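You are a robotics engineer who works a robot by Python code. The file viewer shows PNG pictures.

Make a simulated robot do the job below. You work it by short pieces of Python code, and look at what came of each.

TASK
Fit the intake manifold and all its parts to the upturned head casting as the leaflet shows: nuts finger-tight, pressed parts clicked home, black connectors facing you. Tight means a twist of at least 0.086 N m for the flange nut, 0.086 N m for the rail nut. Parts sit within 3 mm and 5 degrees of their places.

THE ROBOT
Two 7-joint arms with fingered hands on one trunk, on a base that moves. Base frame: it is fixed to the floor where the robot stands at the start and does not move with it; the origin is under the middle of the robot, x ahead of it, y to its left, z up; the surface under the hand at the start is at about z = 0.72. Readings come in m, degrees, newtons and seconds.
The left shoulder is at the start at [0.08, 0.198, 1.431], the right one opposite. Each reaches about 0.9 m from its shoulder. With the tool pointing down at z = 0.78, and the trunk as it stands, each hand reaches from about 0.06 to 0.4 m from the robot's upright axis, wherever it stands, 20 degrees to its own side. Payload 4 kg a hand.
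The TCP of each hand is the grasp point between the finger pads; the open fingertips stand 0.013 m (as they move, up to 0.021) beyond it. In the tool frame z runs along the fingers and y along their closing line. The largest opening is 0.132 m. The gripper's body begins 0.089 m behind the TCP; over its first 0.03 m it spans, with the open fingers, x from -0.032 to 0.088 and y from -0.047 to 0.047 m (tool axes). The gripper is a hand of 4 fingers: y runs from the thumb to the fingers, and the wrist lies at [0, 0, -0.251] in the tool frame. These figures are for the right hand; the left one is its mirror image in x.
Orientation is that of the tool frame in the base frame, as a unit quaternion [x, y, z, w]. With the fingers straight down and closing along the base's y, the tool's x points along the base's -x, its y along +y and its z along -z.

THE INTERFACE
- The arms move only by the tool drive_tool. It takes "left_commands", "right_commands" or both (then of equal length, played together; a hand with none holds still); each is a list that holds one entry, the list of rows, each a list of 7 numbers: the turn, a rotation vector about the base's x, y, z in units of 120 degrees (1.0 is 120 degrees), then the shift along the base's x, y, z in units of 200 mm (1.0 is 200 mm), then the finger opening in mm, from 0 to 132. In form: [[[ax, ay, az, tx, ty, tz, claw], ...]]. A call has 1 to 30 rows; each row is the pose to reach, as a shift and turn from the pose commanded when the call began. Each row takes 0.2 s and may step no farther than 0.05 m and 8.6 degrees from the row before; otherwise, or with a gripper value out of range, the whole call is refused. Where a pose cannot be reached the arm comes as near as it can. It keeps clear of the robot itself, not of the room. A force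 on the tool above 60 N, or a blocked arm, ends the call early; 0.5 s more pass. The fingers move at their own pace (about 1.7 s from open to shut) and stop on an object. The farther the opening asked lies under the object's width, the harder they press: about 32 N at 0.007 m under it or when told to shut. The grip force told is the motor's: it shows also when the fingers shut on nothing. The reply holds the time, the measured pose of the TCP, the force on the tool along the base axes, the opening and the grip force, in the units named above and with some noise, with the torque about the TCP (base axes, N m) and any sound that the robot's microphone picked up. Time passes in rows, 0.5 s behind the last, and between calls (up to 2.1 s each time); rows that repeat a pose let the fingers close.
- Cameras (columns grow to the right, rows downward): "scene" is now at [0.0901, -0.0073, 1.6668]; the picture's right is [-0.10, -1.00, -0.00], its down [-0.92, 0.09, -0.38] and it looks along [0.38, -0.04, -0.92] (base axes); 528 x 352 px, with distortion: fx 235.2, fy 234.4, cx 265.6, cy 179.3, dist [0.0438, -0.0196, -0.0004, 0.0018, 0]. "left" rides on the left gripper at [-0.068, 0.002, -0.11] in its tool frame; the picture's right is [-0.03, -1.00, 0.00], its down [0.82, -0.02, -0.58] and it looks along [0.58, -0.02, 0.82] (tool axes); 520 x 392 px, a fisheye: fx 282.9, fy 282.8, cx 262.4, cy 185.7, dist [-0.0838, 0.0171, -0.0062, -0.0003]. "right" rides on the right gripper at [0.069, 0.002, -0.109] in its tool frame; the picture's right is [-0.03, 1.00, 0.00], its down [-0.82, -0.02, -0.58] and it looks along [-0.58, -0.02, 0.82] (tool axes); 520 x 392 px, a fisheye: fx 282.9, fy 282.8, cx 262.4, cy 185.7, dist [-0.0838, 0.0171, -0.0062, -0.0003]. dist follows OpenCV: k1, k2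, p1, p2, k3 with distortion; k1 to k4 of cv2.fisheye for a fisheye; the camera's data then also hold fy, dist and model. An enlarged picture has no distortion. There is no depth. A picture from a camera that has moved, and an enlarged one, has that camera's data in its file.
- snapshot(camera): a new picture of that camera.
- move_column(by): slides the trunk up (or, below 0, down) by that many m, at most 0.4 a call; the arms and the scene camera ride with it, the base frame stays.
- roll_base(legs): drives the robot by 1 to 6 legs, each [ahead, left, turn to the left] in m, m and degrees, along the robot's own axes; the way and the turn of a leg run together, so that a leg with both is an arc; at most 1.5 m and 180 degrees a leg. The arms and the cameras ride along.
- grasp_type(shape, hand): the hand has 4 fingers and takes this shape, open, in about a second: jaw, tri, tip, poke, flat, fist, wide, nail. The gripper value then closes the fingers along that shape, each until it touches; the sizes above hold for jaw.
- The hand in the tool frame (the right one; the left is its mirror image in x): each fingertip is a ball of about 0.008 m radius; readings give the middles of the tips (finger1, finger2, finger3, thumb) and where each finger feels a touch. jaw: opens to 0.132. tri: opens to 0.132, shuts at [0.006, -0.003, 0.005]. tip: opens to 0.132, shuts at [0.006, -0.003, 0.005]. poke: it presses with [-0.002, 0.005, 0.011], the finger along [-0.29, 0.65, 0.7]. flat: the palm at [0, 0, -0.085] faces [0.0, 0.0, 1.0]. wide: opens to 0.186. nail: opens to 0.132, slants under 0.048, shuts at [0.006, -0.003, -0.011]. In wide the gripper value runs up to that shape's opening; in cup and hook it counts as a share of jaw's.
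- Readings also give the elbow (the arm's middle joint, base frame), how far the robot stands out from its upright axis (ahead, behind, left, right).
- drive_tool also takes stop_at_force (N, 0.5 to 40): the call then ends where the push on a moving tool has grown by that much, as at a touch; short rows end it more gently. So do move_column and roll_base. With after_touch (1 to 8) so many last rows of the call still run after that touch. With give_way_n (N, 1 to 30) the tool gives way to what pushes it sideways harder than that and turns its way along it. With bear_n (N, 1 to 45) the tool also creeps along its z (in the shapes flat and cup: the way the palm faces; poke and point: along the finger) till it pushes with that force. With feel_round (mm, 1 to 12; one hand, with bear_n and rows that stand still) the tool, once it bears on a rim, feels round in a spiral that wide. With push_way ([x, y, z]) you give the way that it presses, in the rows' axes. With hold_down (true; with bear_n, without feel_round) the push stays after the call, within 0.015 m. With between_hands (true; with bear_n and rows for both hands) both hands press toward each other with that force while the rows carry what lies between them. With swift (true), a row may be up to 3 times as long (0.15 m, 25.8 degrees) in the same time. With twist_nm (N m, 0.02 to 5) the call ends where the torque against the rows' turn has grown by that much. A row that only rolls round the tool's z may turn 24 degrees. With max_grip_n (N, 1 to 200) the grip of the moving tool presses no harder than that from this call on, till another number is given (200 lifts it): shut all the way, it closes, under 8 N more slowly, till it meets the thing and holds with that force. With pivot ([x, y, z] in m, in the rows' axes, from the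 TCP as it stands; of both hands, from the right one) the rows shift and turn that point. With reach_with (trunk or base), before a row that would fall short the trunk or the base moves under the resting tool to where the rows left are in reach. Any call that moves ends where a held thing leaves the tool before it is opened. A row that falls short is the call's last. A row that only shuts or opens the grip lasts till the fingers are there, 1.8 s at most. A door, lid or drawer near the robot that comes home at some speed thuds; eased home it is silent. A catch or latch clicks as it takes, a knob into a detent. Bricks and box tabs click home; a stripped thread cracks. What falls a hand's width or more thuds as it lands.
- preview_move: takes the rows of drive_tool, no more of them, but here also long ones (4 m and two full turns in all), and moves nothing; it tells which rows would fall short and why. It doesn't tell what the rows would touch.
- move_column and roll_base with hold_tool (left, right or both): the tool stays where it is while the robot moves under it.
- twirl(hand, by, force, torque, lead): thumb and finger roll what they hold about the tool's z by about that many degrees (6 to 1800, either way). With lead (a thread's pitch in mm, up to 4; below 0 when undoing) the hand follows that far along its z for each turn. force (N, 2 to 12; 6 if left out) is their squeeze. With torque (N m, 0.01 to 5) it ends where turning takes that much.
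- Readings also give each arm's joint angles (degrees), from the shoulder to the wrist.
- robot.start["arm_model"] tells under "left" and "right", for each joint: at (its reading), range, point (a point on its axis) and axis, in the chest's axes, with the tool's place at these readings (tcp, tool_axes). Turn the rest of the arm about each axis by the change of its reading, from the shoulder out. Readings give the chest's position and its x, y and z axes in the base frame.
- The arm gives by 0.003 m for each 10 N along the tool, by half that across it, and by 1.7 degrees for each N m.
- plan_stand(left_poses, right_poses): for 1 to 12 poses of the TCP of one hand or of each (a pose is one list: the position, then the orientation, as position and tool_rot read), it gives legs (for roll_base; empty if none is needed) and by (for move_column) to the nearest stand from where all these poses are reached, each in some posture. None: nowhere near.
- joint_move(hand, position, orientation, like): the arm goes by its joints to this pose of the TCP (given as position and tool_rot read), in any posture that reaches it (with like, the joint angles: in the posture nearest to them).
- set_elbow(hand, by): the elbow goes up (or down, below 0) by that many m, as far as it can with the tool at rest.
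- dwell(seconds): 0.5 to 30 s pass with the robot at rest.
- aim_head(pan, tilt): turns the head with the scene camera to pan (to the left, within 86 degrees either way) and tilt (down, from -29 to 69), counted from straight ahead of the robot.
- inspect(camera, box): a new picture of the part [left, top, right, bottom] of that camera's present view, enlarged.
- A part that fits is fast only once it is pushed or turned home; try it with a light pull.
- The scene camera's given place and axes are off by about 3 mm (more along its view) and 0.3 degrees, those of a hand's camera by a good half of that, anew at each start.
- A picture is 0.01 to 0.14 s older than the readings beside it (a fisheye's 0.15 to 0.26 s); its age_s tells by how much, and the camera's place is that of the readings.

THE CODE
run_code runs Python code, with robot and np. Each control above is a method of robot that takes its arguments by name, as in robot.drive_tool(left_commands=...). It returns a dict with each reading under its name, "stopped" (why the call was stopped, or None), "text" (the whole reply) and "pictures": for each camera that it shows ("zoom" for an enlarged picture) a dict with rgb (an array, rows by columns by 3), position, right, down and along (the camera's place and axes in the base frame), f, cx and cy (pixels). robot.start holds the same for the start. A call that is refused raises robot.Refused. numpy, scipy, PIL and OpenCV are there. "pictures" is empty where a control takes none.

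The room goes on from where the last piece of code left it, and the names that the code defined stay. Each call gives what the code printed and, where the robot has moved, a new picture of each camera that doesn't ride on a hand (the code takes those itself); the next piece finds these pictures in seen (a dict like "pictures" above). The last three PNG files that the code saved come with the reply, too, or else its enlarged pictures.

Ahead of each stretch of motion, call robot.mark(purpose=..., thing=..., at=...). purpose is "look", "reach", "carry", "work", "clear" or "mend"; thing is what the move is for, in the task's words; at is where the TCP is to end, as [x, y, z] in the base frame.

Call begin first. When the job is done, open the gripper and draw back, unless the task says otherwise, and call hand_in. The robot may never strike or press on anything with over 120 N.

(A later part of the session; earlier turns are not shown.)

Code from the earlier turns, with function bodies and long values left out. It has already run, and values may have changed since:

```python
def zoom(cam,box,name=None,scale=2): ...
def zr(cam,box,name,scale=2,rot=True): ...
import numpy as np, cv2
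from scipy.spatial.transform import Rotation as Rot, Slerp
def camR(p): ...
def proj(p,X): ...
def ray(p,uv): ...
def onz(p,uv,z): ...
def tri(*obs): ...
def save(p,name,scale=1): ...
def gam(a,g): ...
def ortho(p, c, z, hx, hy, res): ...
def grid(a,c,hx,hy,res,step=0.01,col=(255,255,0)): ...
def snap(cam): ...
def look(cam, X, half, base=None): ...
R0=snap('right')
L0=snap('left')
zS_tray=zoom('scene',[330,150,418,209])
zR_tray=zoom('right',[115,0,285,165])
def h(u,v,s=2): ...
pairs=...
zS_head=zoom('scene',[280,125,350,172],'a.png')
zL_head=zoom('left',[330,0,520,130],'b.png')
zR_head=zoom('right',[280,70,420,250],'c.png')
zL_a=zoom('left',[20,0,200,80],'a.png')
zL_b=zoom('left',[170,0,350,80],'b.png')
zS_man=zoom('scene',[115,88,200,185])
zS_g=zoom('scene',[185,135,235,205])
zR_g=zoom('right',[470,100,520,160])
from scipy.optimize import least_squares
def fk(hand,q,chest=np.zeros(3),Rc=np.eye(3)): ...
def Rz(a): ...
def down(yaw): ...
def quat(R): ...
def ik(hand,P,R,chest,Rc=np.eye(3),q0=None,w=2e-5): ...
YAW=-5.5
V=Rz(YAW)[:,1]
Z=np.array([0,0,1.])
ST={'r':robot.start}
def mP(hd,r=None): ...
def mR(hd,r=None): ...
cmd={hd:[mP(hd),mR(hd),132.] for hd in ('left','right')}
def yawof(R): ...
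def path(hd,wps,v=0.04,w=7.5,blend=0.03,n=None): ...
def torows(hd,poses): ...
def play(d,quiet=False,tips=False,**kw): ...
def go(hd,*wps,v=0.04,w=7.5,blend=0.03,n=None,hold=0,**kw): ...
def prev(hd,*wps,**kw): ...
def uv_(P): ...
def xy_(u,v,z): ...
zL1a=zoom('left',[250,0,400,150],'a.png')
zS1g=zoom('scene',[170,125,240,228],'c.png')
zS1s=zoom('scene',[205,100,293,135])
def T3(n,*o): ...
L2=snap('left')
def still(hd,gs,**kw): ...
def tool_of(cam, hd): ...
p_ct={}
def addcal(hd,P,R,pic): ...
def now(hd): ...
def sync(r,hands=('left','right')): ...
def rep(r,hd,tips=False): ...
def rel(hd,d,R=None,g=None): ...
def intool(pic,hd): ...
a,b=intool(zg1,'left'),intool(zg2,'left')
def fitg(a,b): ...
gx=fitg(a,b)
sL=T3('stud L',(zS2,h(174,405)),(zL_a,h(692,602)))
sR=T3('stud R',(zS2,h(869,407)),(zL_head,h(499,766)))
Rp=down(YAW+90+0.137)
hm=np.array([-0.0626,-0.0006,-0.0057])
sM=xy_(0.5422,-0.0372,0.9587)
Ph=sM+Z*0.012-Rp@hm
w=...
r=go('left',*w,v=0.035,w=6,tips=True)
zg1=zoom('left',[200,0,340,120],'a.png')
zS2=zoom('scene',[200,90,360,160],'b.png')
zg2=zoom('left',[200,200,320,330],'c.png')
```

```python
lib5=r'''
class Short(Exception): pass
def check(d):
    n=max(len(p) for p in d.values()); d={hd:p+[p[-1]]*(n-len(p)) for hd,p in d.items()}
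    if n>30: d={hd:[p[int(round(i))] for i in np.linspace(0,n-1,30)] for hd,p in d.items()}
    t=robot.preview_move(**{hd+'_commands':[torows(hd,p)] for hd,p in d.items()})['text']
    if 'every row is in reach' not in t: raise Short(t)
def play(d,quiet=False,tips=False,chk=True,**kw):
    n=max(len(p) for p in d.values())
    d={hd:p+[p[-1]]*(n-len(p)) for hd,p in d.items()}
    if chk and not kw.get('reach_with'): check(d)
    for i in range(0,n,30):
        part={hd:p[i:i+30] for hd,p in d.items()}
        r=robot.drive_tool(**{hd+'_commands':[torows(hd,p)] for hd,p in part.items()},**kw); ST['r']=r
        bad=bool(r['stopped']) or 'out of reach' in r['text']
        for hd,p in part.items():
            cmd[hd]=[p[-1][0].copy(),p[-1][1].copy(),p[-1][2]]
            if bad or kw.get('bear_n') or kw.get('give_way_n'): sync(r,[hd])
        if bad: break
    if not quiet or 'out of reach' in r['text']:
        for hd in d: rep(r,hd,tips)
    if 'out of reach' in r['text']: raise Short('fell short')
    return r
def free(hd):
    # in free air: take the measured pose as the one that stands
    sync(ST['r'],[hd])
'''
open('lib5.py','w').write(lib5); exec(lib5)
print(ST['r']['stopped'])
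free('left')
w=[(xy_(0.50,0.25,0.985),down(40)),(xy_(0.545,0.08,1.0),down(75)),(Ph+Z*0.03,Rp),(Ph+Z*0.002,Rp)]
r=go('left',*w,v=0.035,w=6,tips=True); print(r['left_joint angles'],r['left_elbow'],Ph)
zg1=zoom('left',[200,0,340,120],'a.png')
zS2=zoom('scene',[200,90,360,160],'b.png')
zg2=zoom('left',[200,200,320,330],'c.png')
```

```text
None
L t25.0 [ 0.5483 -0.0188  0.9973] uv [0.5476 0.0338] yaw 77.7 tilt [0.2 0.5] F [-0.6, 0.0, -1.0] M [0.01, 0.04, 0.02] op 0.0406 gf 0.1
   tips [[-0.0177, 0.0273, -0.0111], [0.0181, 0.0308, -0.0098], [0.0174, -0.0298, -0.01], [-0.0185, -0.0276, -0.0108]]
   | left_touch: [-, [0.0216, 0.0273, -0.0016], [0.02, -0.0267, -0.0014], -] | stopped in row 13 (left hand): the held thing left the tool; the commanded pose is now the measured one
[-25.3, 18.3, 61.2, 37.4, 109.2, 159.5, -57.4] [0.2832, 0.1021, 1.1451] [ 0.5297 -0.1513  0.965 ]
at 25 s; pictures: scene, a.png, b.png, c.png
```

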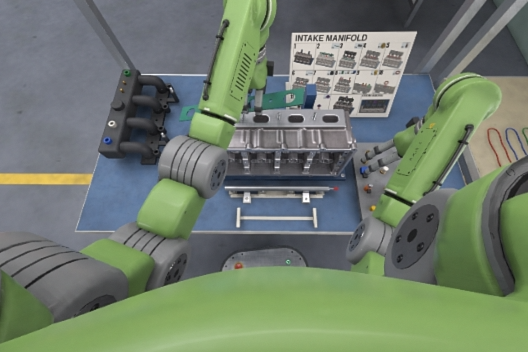

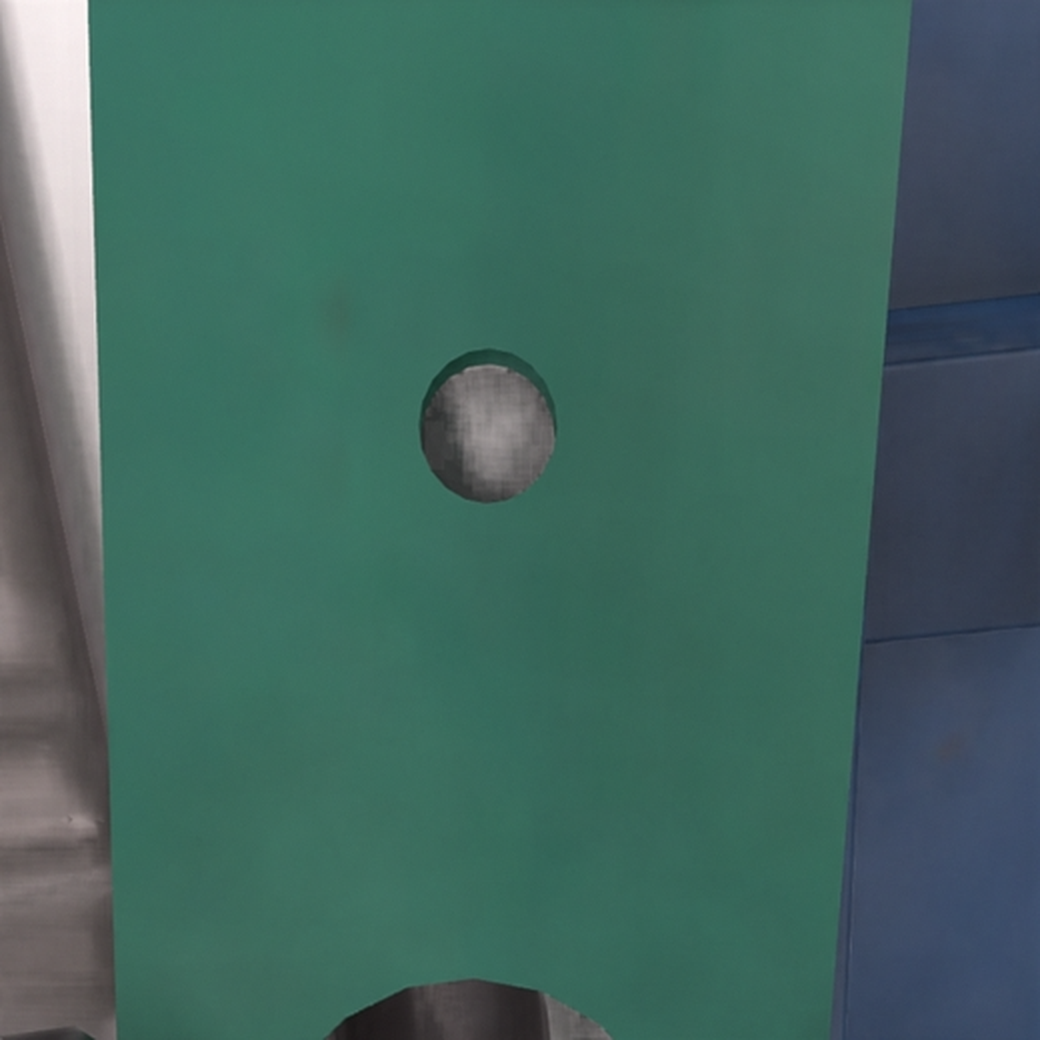

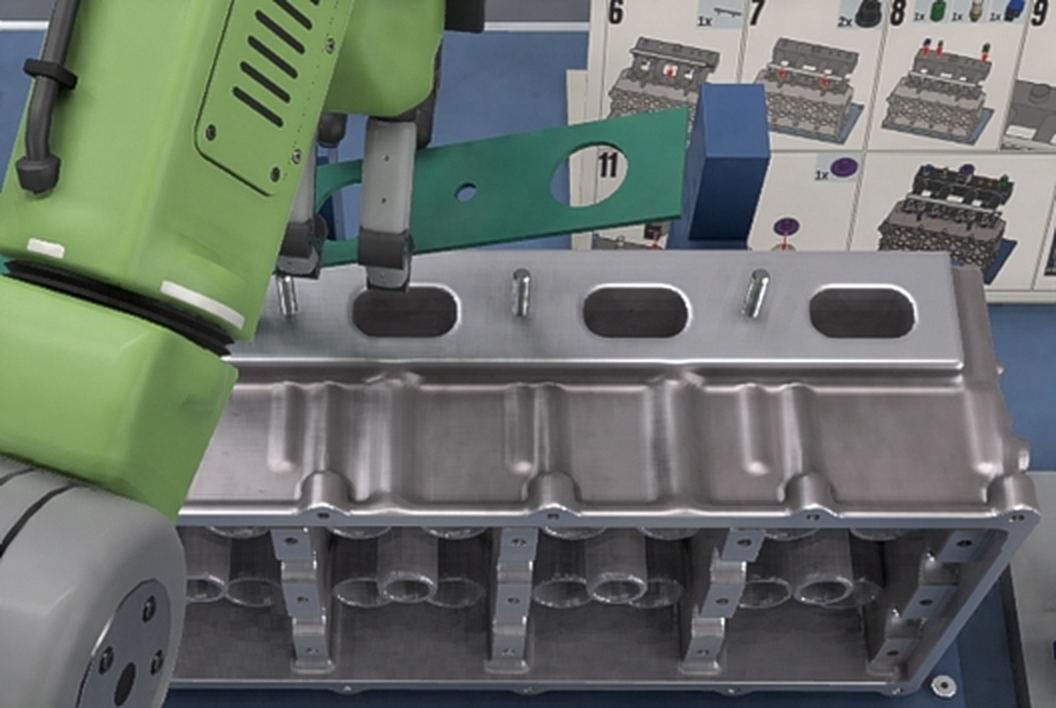

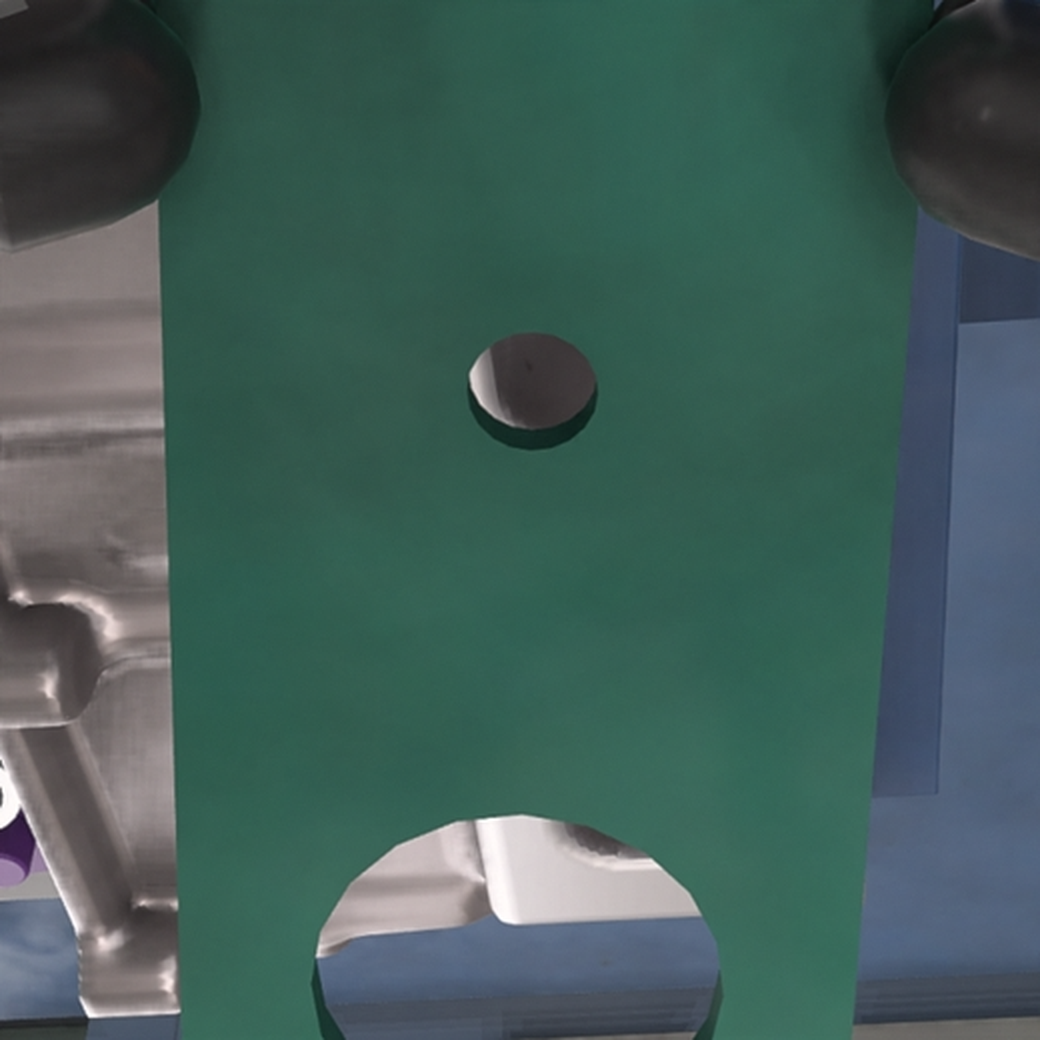

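```python
save(snap('left'),'a.png',2)
zS2=zoom('scene',[170,70,320,170],'b.png')
Rr=snap('right'); save(Rr,'c.png',2)
```

```text
at 25 s; pictures: a.png, b.png, c.png
```

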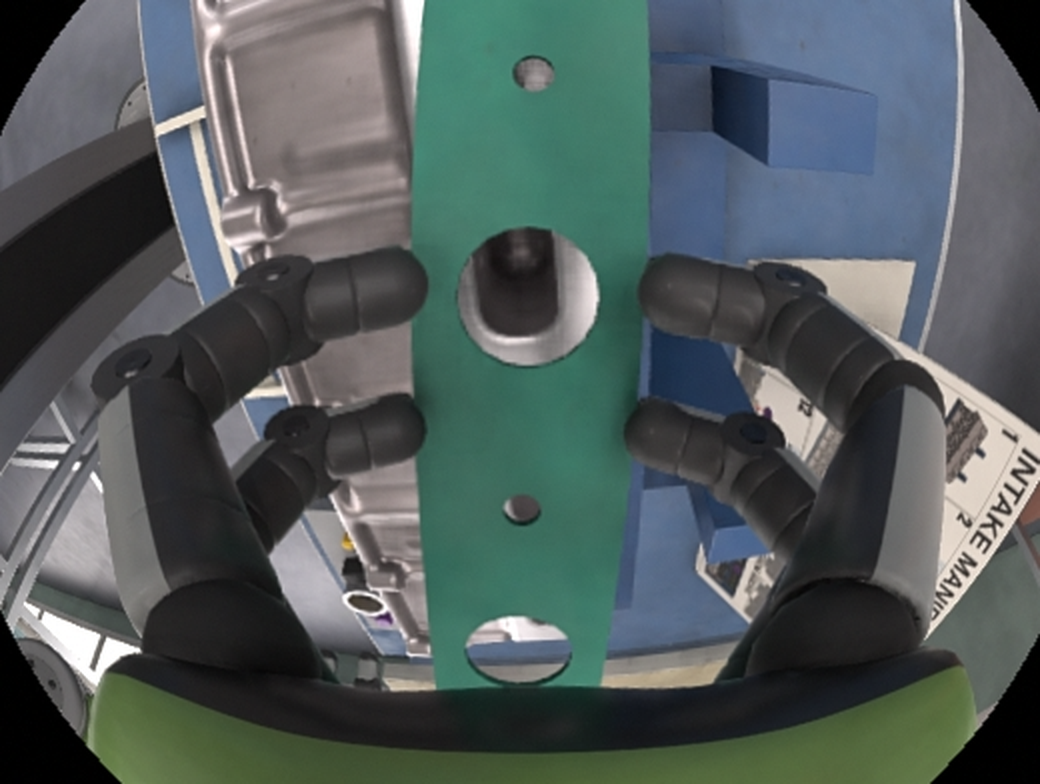

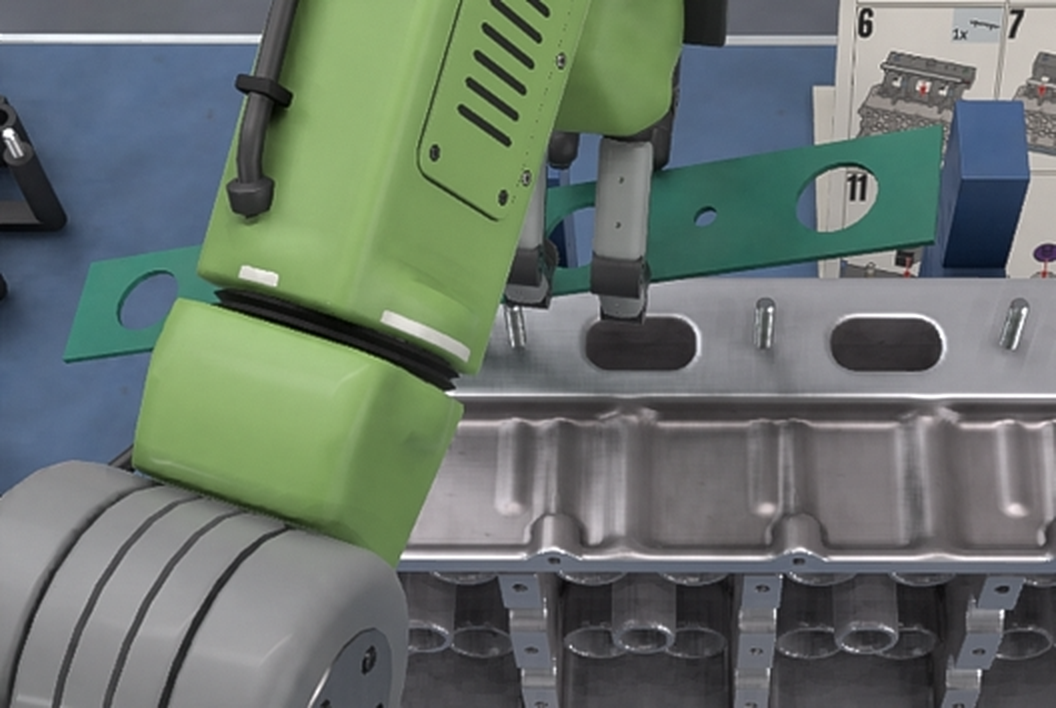

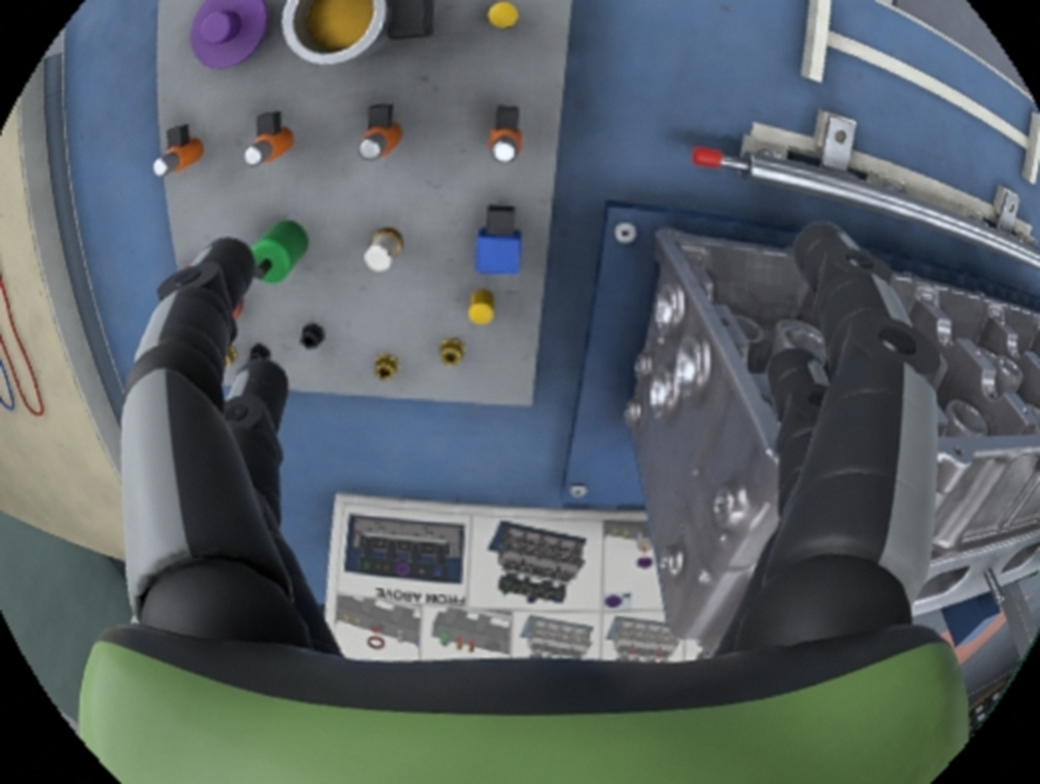

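```python
def tipimg(pic,hd,tips,rad=0.008,size=340,span=0.016):
    q=intool(pic,hd); out=[]
    for t in tips:
        t=np.array(t); d=t-q['position']; D=np.linalg.norm(d); d/=D
        e1=q['right']-d*(q['right']@d); e1/=np.linalg.norm(e1); e2=np.cross(d,e1)
        g=(np.arange(size)+.5)/size*2*span-span
        X=t+g[None,:,None]*e1+g[:,None,None]*e2; uv=proj(q,X).astype(np.float32)
        a=gam(cv2.remap(pic['rgb'],uv[...,0],uv[...,1],cv2.INTER_CUBIC),.7)
        cv2.circle(a,(size//2,size//2),int(rad/span*size/2),(255,255,0),1); cv2.drawMarker(a,(size//2,size//2),(255,0,0))
        out.append(a)
    return np.hstack(out)
jl=[[-.018,.074,.005],[.018,.074,.005],[.018,-.074,.005],[-.018,-.074,.005]]
jr=[[.018,.074,.005],[-.018,.074,.005],[-.018,-.074,.005],[.018,-.074,.005]]
Ln=snap('left')
save(np.vstack([tipimg(L0,'left',jl),tipimg(Ln,'left',ST['r']['left_fingertips']),tipimg(R0,'right',jr)]),'a.png')
print(p_ct)
zA=zoom('left',[350,10,460,110],'b.png'); zB=zoom('left',[90,40,220,150],'c.png')
```

```text
{'left': array([-0.0684,  0.0023, -0.1099]), 'right': array([ 0.069 ,  0.0018, -0.1092])}
at 25 s; pictures: a.png, b.png, c.png
```

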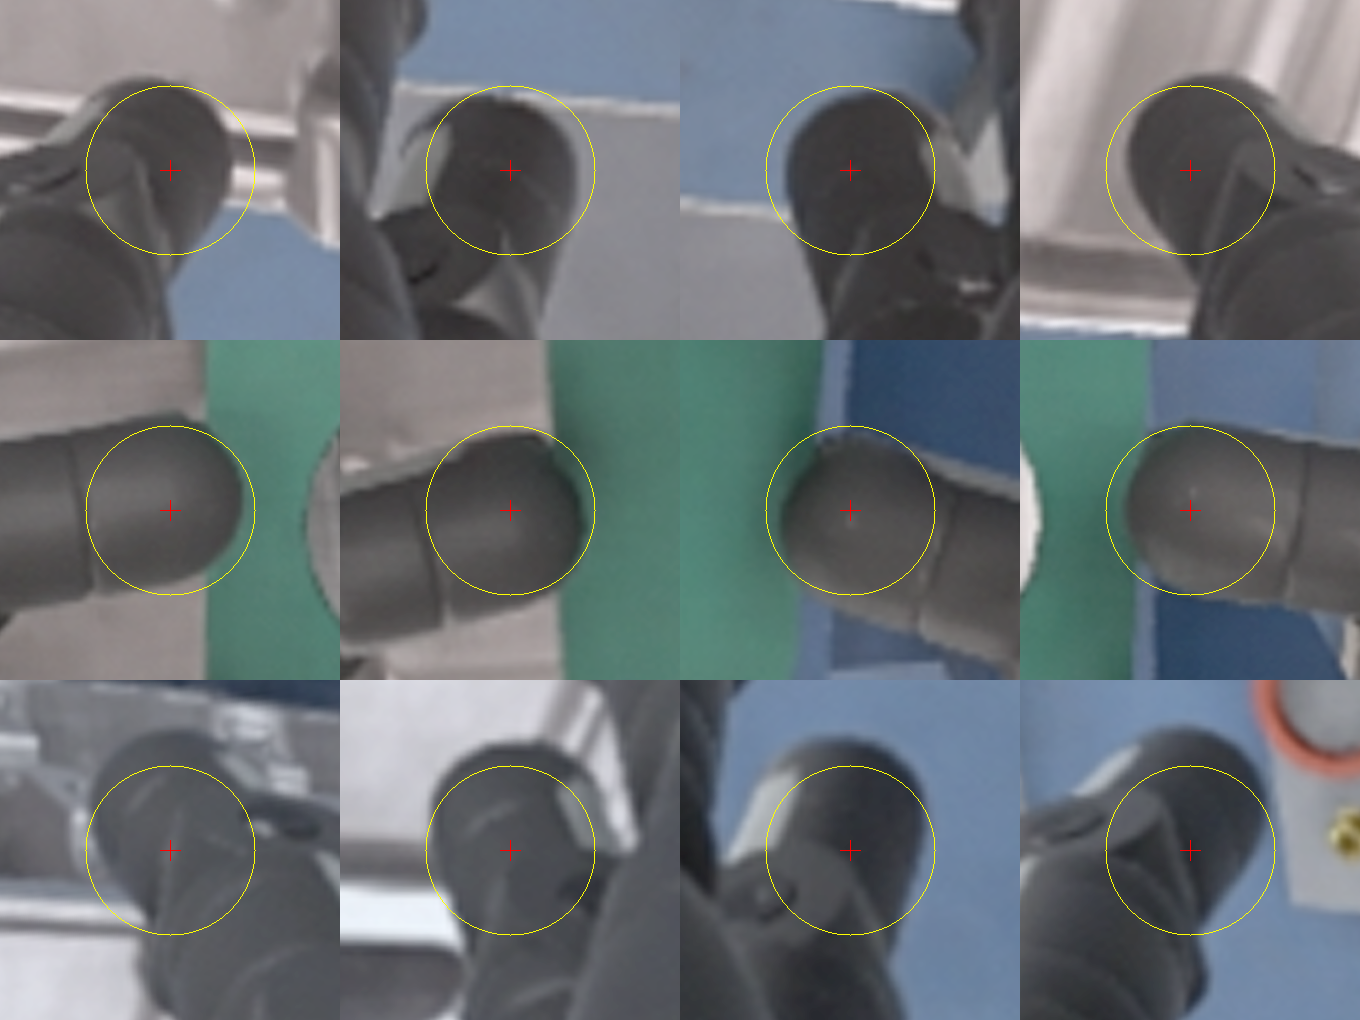

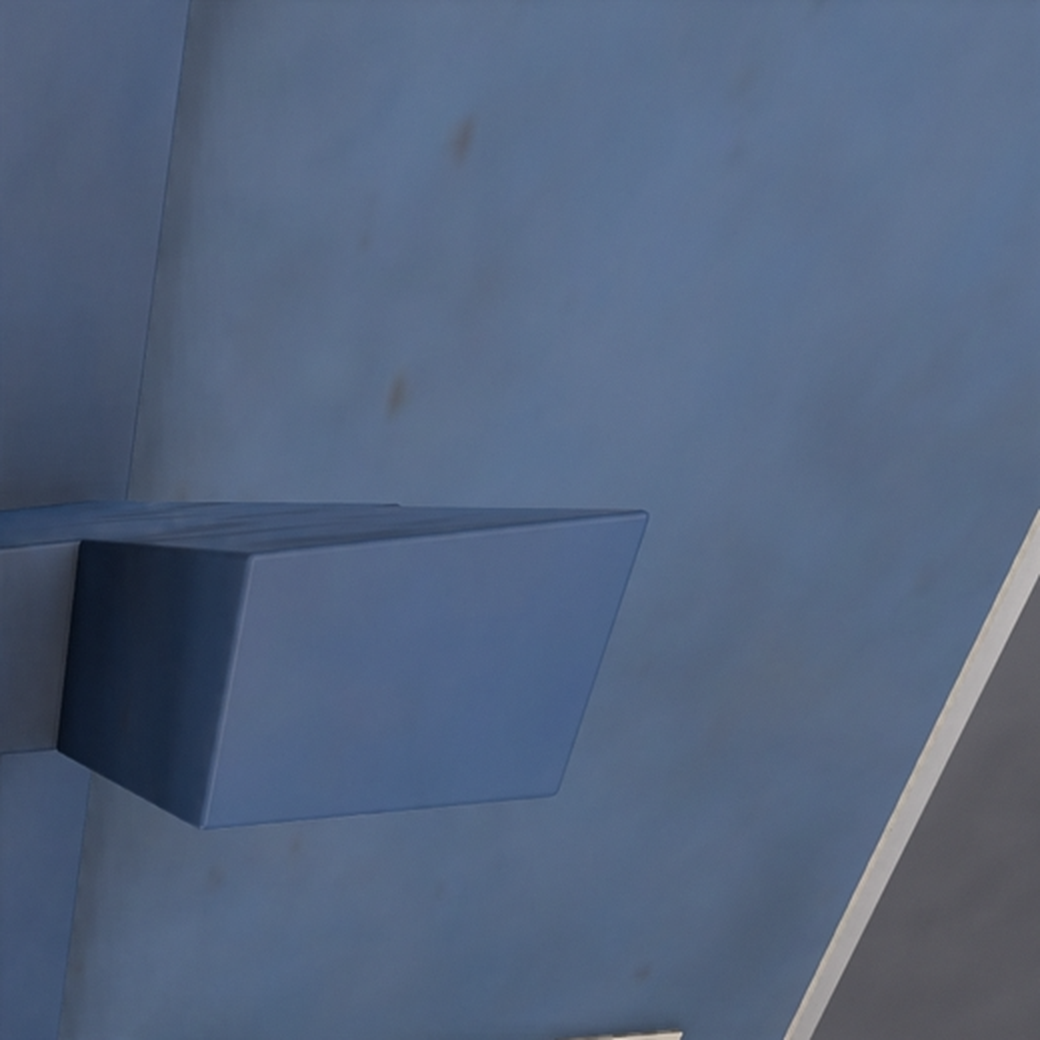

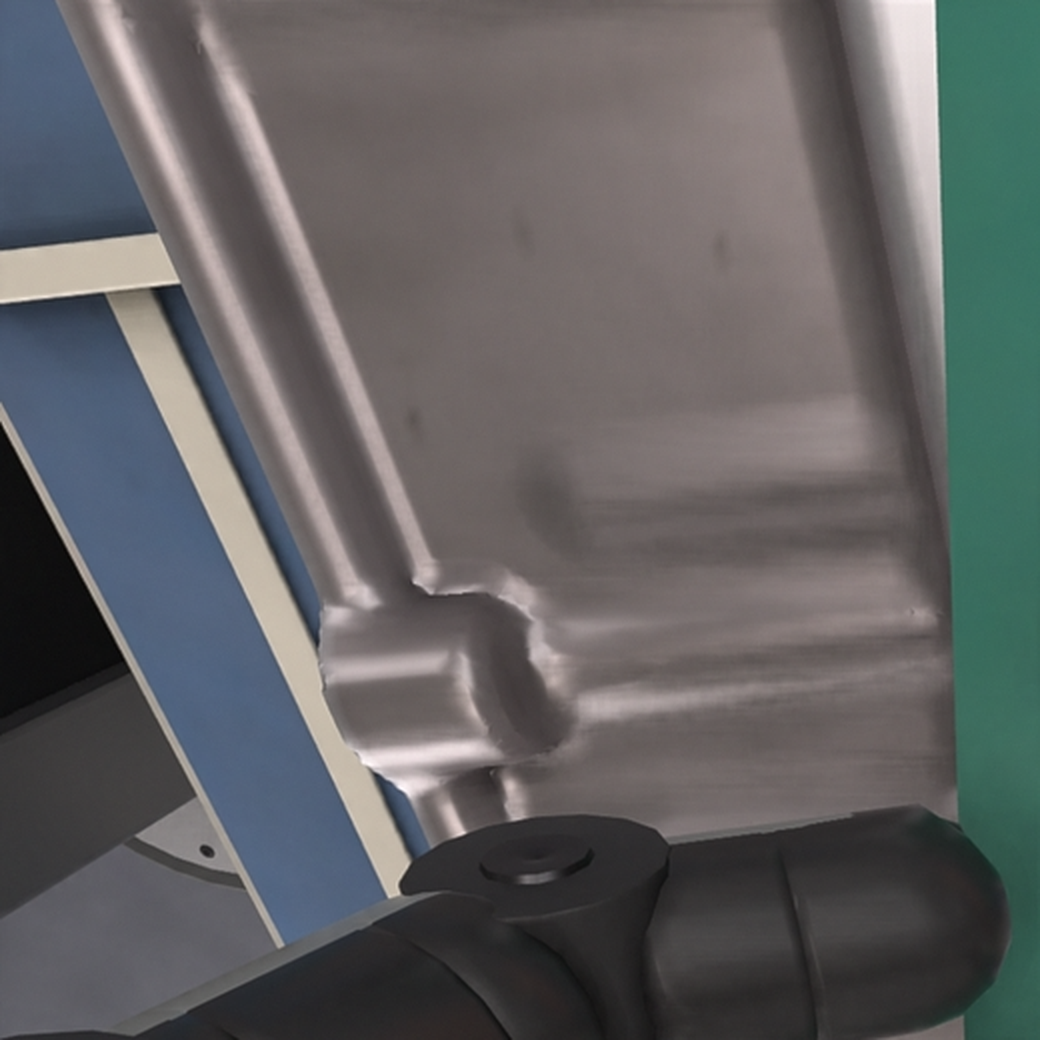

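```python
lib6=r'''
OBS={}   # name -> list of (cam, pic, uv)
def ob(name,cam,pic,u,v,s=2): OBS.setdefault(name,[]).append((cam,pic,h(u,v,s)))
DEL={c:np.zeros(6) for c in ('left','right','scene')}
def fix(pic,cam,d=None,n=None):
    d=DEL[cam] if d is None else d; C=camR(pic); q=dict(pic)
    q['position']=np.asarray(pic['position'])+C@d[:3]+(0 if n is None else n[:3])
    C=C@Rot.from_rotvec(d[3:]).as_matrix()
    if n is not None: C=Rot.from_rotvec(n[3:]).as_matrix()@C
    q['right'],q['down'],q['along']=C.T; return q
EXTRA=[]
def vkey(cam,pic): return (cam,)+tuple(np.round(np.asarray(pic['position'])/0.0006).astype(int))
def ba(verbose=True,sn=0.0005):
    names=[n for n in OBS if len(OBS[n])>1]; cams=['left','right','scene']
    views=[]
    def vi(cam,pic):
        for i,(c,p) in enumerate(views):
            if c==cam and np.linalg.norm(p-pic['position'])<0.00035: return i
        views.append((cam,np.array(pic['position']))); return len(views)-1
    L=[]
    for j,n in enumerate(names):
        for cam,pic,uv in OBS[n]:
            o,d=ray(pic,uv); C=camR(pic); L.append((j,cams.index(cam),vi(cam,pic),o,C,C.T@d,max(1.0/pic['f'],0.0005)))
    J,CI,VI=[np.array([l[k] for l in L]) for k in range(3)]; O,CC,DD,SG=[np.array([l[k] for l in L]) for k in range(3,7)]
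    X0=np.array([tri(*[(p,uv) for c,p,uv in OBS[n]])[0] for n in names]); nv=len(views)
    pri=np.array([[.002,.002,.003,.003,.003,.003]]*2+[[.003,.003,.005,.005,.005,.005]])
    pn=np.array([sn]*3+[.001]*3)
    def res(x):
        D=x[:18].reshape(3,6); N=x[18:18+6*nv].reshape(nv,6); X=x[18+6*nv:].reshape(-1,3)
        o=O+np.einsum('nij,nj->ni',CC,D[CI,:3])+N[VI,:3]
        d=Rot.from_rotvec(N[VI,3:]).apply(np.einsum('nij,nj->ni',CC,Rot.from_rotvec(D[CI,3:]).apply(DD)))
        w=X[J]-o; w/=np.linalg.norm(w,axis=1)[:,None]
        e=np.cross(w,d)/SG[:,None]
        ex=[np.atleast_1d(f(dict(zip(cams,D)),dict(zip(names,X)))) for f in EXTRA]
        return np.concatenate([e.ravel(),(D/pri).ravel(),(N/pn).ravel()]+ex)
    s=least_squares(res,np.r_[np.zeros(18+6*nv),X0.ravel()],loss='soft_l1',f_scale=2.0,x_scale=0.001)
    cov=np.linalg.inv(s.jac.T@s.jac); sd=np.sqrt(np.diag(cov))
    for i,c in enumerate(cams):
        DEL[c]=s.x[6*i:6*i+6]
        if verbose: print(c,np.round(DEL[c][:3]*1000,1),np.round(np.degrees(DEL[c][3:]),2),'+-',np.round(sd[6*i:6*i+3]*1000,1),np.round(np.degrees(sd[6*i+3:6*i+6]),2))
    X=dict(zip(names,s.x[18+6*nv:].reshape(-1,3))); e=np.linalg.norm(s.fun[:3*len(L)].reshape(-1,3),axis=1)
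    if verbose>1:
        for j,n in enumerate(names): print('%-12s'%n,uv_(X[n]),np.round(e[J==j],1))
    return X
'''
open('lib6.py','w').write(lib6); exec(lib6)
zS2old=None
for n,(a,b) in pairs.items(): ob(n,'scene',zS_tray,*a); ob(n,'right',zR_tray,*b)
ob('nutC','left',zL_head,813,860); ob('bnut2','left',zL_head,768,853)
ob('studR','scene',zS_head,421,186); ob('studR','left',zL_head,499,766)
ob('studL','left',zL_a,692,602); ob('studM','left',zL_b,791,228)
ob('studM','scene',zS2,765,305); ob('studR','scene',zS2,1017,306)
ob('cFR','scene',zS_head,793,126); ob('cFR','left',zL_head,891,640); ob('cFR','right',zR_head,378,924)
ob('boltFR','left',zL_head,526,461); ob('boltFR','right',zR_head,118,731)
ob('boltNR','scene',zS_tray,52,449); ob('boltNR','right',zR_head,198,197)
ob('holeNR','scene',zS_head,913,657); ob('holeNR','right',zR_head,442,438); ob('holeNR','scene',zS_tray,138,223)
ob('gmid','left',zL1a,275,360); ob('gmid','scene',zS1g,449,321); ob('gmid','scene',zS_g,450,500); ob('gmid','left',L2,538,57)
ob('gnear','left',zL1a,226,874); ob('gnear','scene',zS1g,423,505); ob('gnear','right',zR_g,767,255); ob('gnear','left',L2,529,392)
ob('gbig','left',zL1a,249,641); ob('gbig','scene',zS1g,436,411); ob('gbig','right',zR_g,599,455)
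ob('plateNL','left',zL1a,538,553); ob('plateNL','scene',zS1g,541,363); ob('plateNL','left',L2,750,192)
ob('postRa','left',zL_head,716,36); ob('postRb','left',zL_head,884,86)
ob('postRa','scene',zS2,943,177); ob('postRb','scene',zS2,1029,178)
ob('railpost','scene',zS_man,653,460); ob('railpost','left',zL_a,67,420)
zS3=zoom('scene',[255,78,335,135],'a.png')
save(zS1s,'b.png',2); zC=zoom('left',[330,230,410,300],'c.png')
```

```text
at 25 s; pictures: a.png, b.png, c.png
```

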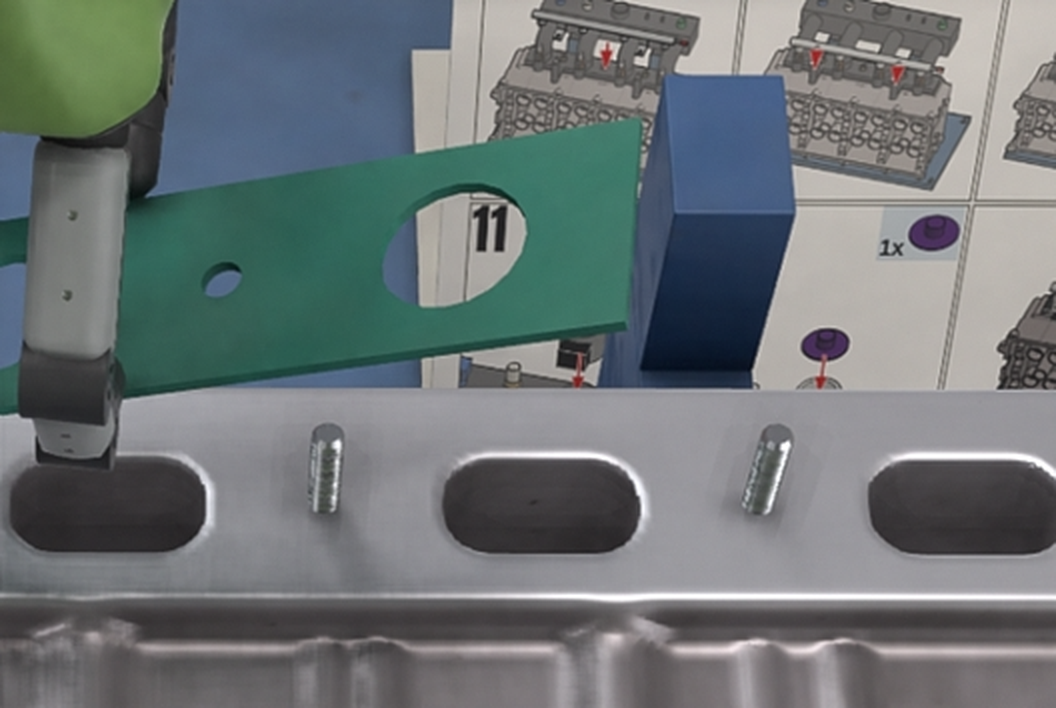

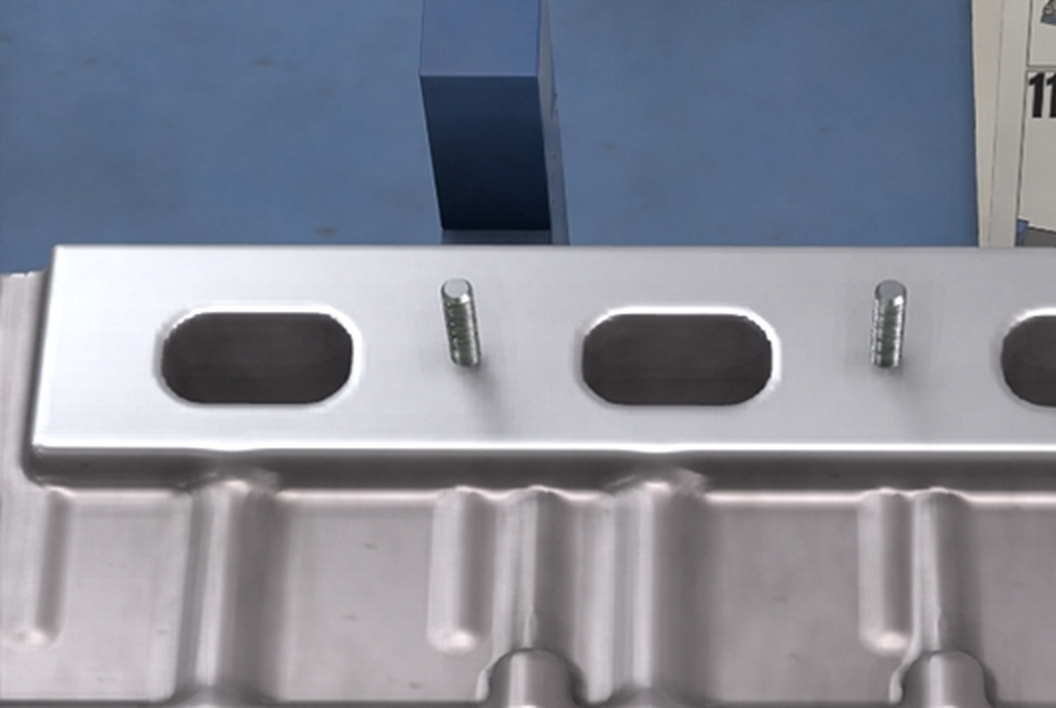

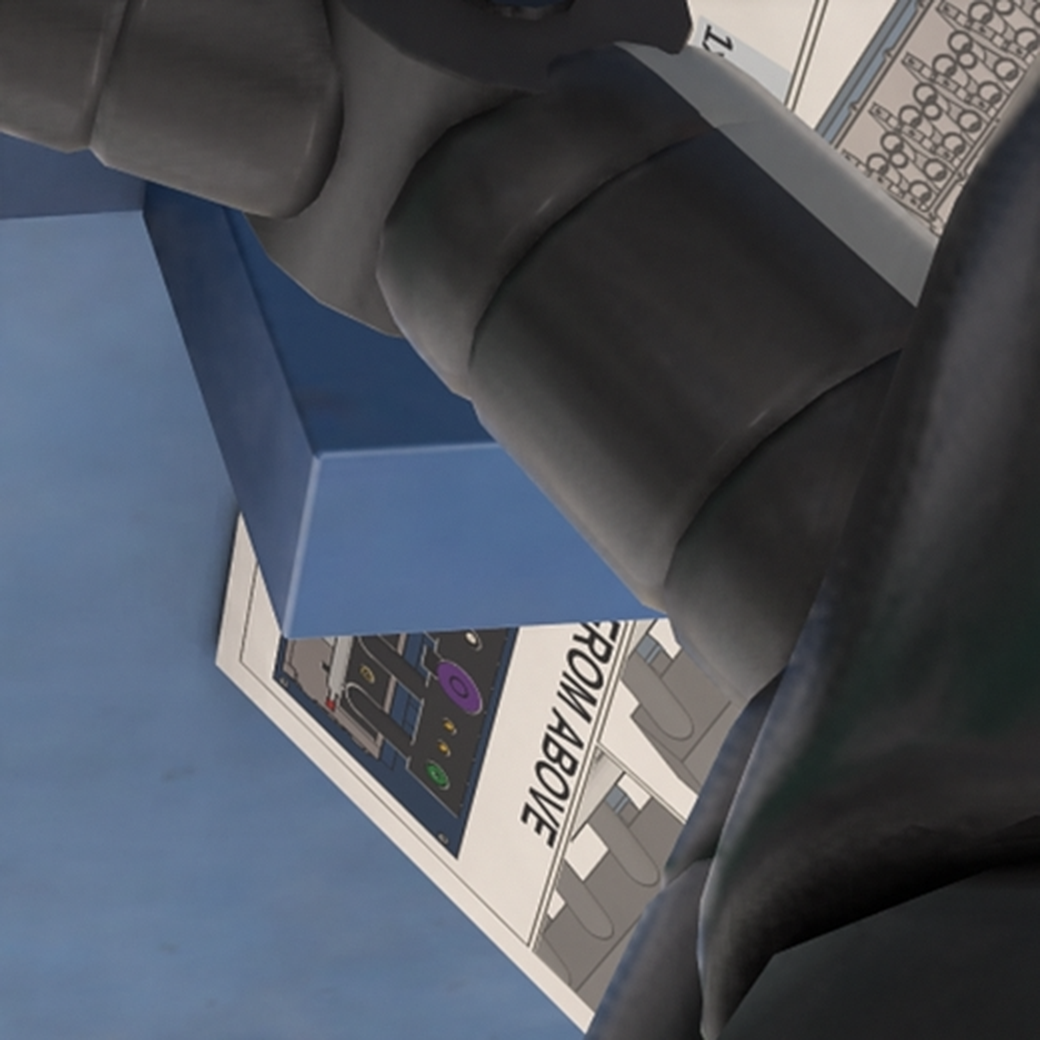

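```python
ob('postRa','left',zC,319,457); ob('postRb','left',zC,288,638)
ob('postRa','scene',zS3,675,211); ob('postRb','scene',zS3,794,212)
ob('postLa','left',zA,250,557); ob('postLb','left',zA,204,828); ob('postLa','scene',zS1s,420,76); ob('postLb','scene',zS1s,538,76)
ob('postLc','left',zA,81,541); ob('postLd','left',zA,58,749); ob('postLc','scene',zS1s,442,229); ob('postLd','scene',zS1s,550,230)
ob('postLc','left',zL_a,751,118); ob('postLd','left',zL_a,895,151)
ob('studL','scene',zS1s,456,287); ob('studM','scene',zS1s,890,288); ob('studM','scene',zS3,328,434); ob('studR','scene',zS3,777,435)
ob('cFL','scene',zS1s,55,246); ob('cFL','left',zL_a,60,246)
TIPO={'left':(L0,jl,[(-1.2,-1.6),(-.75,.3),(1.1,-.4),(1.3,-1.9)]),'right':(R0,jr,[(-.1,-4),(-.1,-3.1),(0,-3.5),(.2,-4.3)])}
TQ={hd:intool(TIPO[hd][0],hd) for hd in TIPO}
def tipres(D,X):
    out=[]
    for hd,(pic,tips,offs) in TIPO.items():
        q=TQ[hd]; C=camR(q); o=q['position']+C@D[hd][:3]; dR=C@Rot.from_rotvec(D[hd][3:]).as_matrix()@C.T
        for t,of in zip(tips,offs):
            t=np.array(t); d=t-q['position']; d/=np.linalg.norm(d); e1=q['right']-d*(q['right']@d); e1/=np.linalg.norm(e1); e2=np.cross(d,e1)
            w=dR@(t+e1*of[0]/1000+e2*of[1]/1000-q['position']); w/=np.linalg.norm(w); e=(t-o)-w*((t-o)@w)
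            out+=[e@e1/0.0006,e@e2/0.0015]
    return np.array(out)
EXTRA[:]=[tipres]
X=ba(2)
```

```text
left [-0.2  0.5  1.8] [ 0.13 -0.03  0.05] +- [0.5 0.7 0.6] [0.12 0.12 0.14]
right [-0.   3.1  0.4] [-0.07 -0.03 -0.03] +- [0.5 0.8 0.6] [0.13 0.11 0.11]
scene [ 0.2 -0.7  0. ] [-0.22 -0.    0.02] +- [1.8 2.1 1.4] [0.14 0.12 0.11]
nutA         [ 0.5344 -0.3921  0.7294] [0.7 0.8]
nutB         [ 0.5495 -0.4389  0.7318] [0.2 0.2]
nutC         [ 0.5473 -0.5732  0.7311] [0.3 0.2 0.3]
bnut2        [ 0.5465 -0.5409  0.7312] [0.4 0.3 0.8]
capA         [ 0.4948 -0.3727  0.7389] [0.2 0.2]
white        [ 0.4562 -0.4349  0.7449] [0.1 0.1]
inj1         [ 0.3862 -0.3638  0.7583] [0.3 0.3]
inj2         [ 0.3861 -0.4349  0.7579] [0.2 0.2]
blue_c       [ 0.4565 -0.3647  0.7343] [0. 0.]
studR        [ 0.5408 -0.145   0.9564] [0.3 0.3 1.2 0.7]
studL        [0.5411 0.07   0.9575] [0.1 0.1]
studM        [ 0.5409 -0.0376  0.9571] [0.2 0.8 0.5 0.2]
cFR          [ 0.575  -0.2417  0.93  ] [1.3 1.6 0.9]
boltFR       [ 0.672  -0.2876  0.7211] [0.3 0.1]
boltNR       [ 0.4418 -0.2864  0.7177] [0.5 0.5]
holeNR       [ 0.436  -0.2575  0.9214] [0.4 0.1 0.5]
gmid         [0.4592 0.2796 0.7053] [0.  0.5 0.3 0.2]
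gnear        [0.3519 0.2805 0.7042] [0.2 0.2 0.3 0.2]
gbig         [0.4061 0.2799 0.7039] [0.3 0.5 0.3]
plateNL      [0.4279 0.2225 0.7165] [0.8 1.  0.6]
postRa       [ 0.6291 -0.1294  0.9337] [0.8 8.  0.2 1.7]
postRb       [ 0.6296 -0.1611  0.9328] [0.7 0.3 0.1 0.4]
railpost     [0.5842 0.3894 0.7791] [0.  0.1]
postLa       [0.6295 0.0847 0.9332] [0.3 0.5]
postLb       [0.6303 0.0535 0.9321] [0. 0.]
postLc       [0.6297 0.0849 0.8709] [0.1 0.1 0.2]
postLd       [0.6295 0.054  0.8712] [0.4 0.5 0.9]
cFL          [0.5768 0.1788 0.9288] [0. 0.]
at 25 s; pictures: none, as the robot has not moved
```

```python
OBS['postRa'].pop(1); X=ba(1)
lib7=r'''
def csnap(cam): return fix(snap(cam),cam)
def czoom(cam,box,name=None,scale=2):
    z=zoom(cam,box,name,scale); q=fix(z,cam); q['raw']=z; return q
def clook(cam,X,half,name=None):
    z=look(cam,X,half)
    if name: save(z,name,2)
    q=fix(z,cam); q['raw']=z; return q
def samp(a,uv):
    uv=np.asarray(uv,np.float32); return cv2.remap(a,uv[...,0].reshape(1,-1) if uv.ndim==2 else uv[...,0],uv[...,1].reshape(1,-1) if uv.ndim==2 else uv[...,1],cv2.INTER_LINEAR,borderMode=cv2.BORDER_CONSTANT,borderValue=np.nan if a.dtype!=np.uint8 else 0)
def circ(c,r,n=48,R=np.eye(3)):
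    t=np.linspace(0,2*np.pi,n+1); return np.asarray(c)+(np.stack([np.cos(t),np.sin(t),0*t],1)*r)@R.T
def draw(pic,curves,name=None,s=2,g=1.0):
    a=cv2.resize(gam(pic['rgb'],g),None,fx=s,fy=s,interpolation=cv2.INTER_CUBIC)
    for cv,col in curves:
        uv=(proj(pic,np.atleast_2d(cv))+.5)*s-.5
        if len(uv)==1: cv2.drawMarker(a,tuple(np.clip(uv[0],-9999,9999).round().astype(int).tolist()),col,cv2.MARKER_CROSS,12,1)
        else: cv2.polylines(a,[(np.clip(uv,-9999,9999)*16).round().astype(np.int32)],False,col,1,cv2.LINE_AA,4)
    if name: save(a,name)
    return a
YE=(255,255,0);RE=(255,0,0);CY=(0,255,255)
'''
open('lib7.py','w').write(lib7); exec(lib7)
PITCH=0.1075
def fitg2(pts,edges,x0):
    # pts: (pic,uv,model xy) on the gasket's top; edges: (pic,uv,side)
    def res(x):
        t=x[:3]; R=Rot.from_rotvec(x[3:6]).as_matrix()@Rz(YAW-90); out=[]
        def pl(p,uv):
            o,d=ray(p,h(*uv)); o=R.T@(o-t); d=R.T@d; return (o-d*o[2]/d[2])[:2]
        for p,uv,m in pts: out+=list((pl(p,uv)-m)*(1 if p['position'][2]<1.3 else .4))
        for p,uv,s in edges: out.append(pl(p,uv)[1]-s*.027)
        return np.array(out)*1000
    s=least_squares(res,x0); t=s.x[:3]; R=Rot.from_rotvec(s.x[3:6]).as_matrix()@Rz(YAW-90)
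    print('res',np.round(s.fun,1)); print('mid',uv_(t),'right',uv_(t+R[:,0]*PITCH),'left',uv_(t-R[:,0]*PITCH),'left end',uv_(t-R[:,0]*.201),'tilt',np.degrees(np.arcsin(R[2,:2])))
    return t,R,s.x
a,b=fix(zg1,'left'),fix(zg2,'left'); s3=fix(zS3,'scene'); s2=fix(zS2,'scene')
# model x runs to the right (-V), model y away from the robot (+U)
gt,gR,gx=fitg2([(a,(488,425),[0,0]),(b,(533,391),[PITCH,0]),(s3,(221,279),[PITCH,0]),(s3,(642,118),[.2015,.027]),(s3,(627,323),[.2015,-.027]),(s2,(90,263),[-.2015,.027]),(s2,(64,358),[-.2015,-.027])],
 [(a,(89,10),-1),(a,(116,1020),-1),(a,(911,10),1),(a,(831,1020),1),(b,(159,210),-1),(b,(181,1030),-1),(b,(918,210),1),(b,(855,1030),1)],np.r_[.55,.04,.97,0,0,0])
P,R=now('left'); print(uv_(P),R.T@(gt-P))
```

```text
left [-0.1  0.5  1.8] [ 0.14 -0.04  0.06] +- [0.5 0.7 0.6] [0.12 0.12 0.14]
right [-0.   3.1  0.4] [-0.07 -0.03 -0.03] +- [0.5 0.8 0.6] [0.13 0.11 0.11]
scene [ 0.3 -0.7  0. ] [-0.23 -0.01  0.02] +- [1.8 2.1 1.4] [0.14 0.12 0.11]
res [ 0.1 -0.2  0.   0.1 -0.1  0.1 -0.4 -0.1 -0.4 -0.1  0.1  0.2  0.5  0.7 -0.1 -0.1 -0.3 -0.2  0.2  0.2 -0.   0.2]
mid [0.5533 0.0892 0.9743] right [ 0.5409 -0.0111  1.0109] left [0.5656 0.1895 0.9378] left end [0.5763 0.2768 0.906 ] tilt [19.8775  1.2304]
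[0.5464 0.0317 0.9972] [-0.0577  0.      0.0234]
at 25 s; pictures: none, as the robot has not moved
```

```python
free('left'); P,R=now('left')
g_t=R.T@(gt-P); g_R=R.T@gR
sM=xy_(0.541,-0.0376,0.957); Rgt=Rz(YAW-90)
Rn=Rgt@g_R.T
piv=np.array([0.02,0,-0.003]); Pp=P+R@piv
P1=Pp-V*0.02-Z*0.005-Rn@piv
P2=sM+Z*0.018-Rn@g_t
print(uv_(P1),uv_(P2),yawof(Rn),np.degrees(Rn[:2,2]))
robot.mark(purpose='mend',thing='gasket',at=(P2-Z*0.04).tolist())
cmd['left'][2]=40
r=go('left',(P1,Rn),(P2+Z*0.008+V*0.03,Rn),(P2,Rn),v=0.016,w=3,blend=0.015,tips=True); print(r['left_joint angles'],r['left_elbow'])
save(snap('left'),'a.png',2)
s2=czoom('scene',[200,80,360,160],'b.png')
```

```text
[0.544  0.0116 0.9992] [ 0.5412 -0.0998  0.9768] 84.63097343640932 [ 0.7955 20.0449]
L t29.8 [ 0.5292 -0.1494  0.9778] uv [ 0.5411 -0.098 ] yaw 84.6 tilt [ 0.8 20.2] F [0.3, -0.6, 0.2] M [-0.03, 0.0, -0.02] op 0.0388 gf 0.1
   tips [[-0.0185, 0.0286, -0.0113], [0.018, 0.0286, -0.0098], [0.0181, -0.0277, -0.0109], [-0.0185, -0.0276, -0.0108]]
[-44.5, 57.4, 16.1, 26.3, 103.0, 148.4, -26.3] [0.3023, -0.0207, 1.1963]
at 30 s; pictures: scene, a.png, b.png
```

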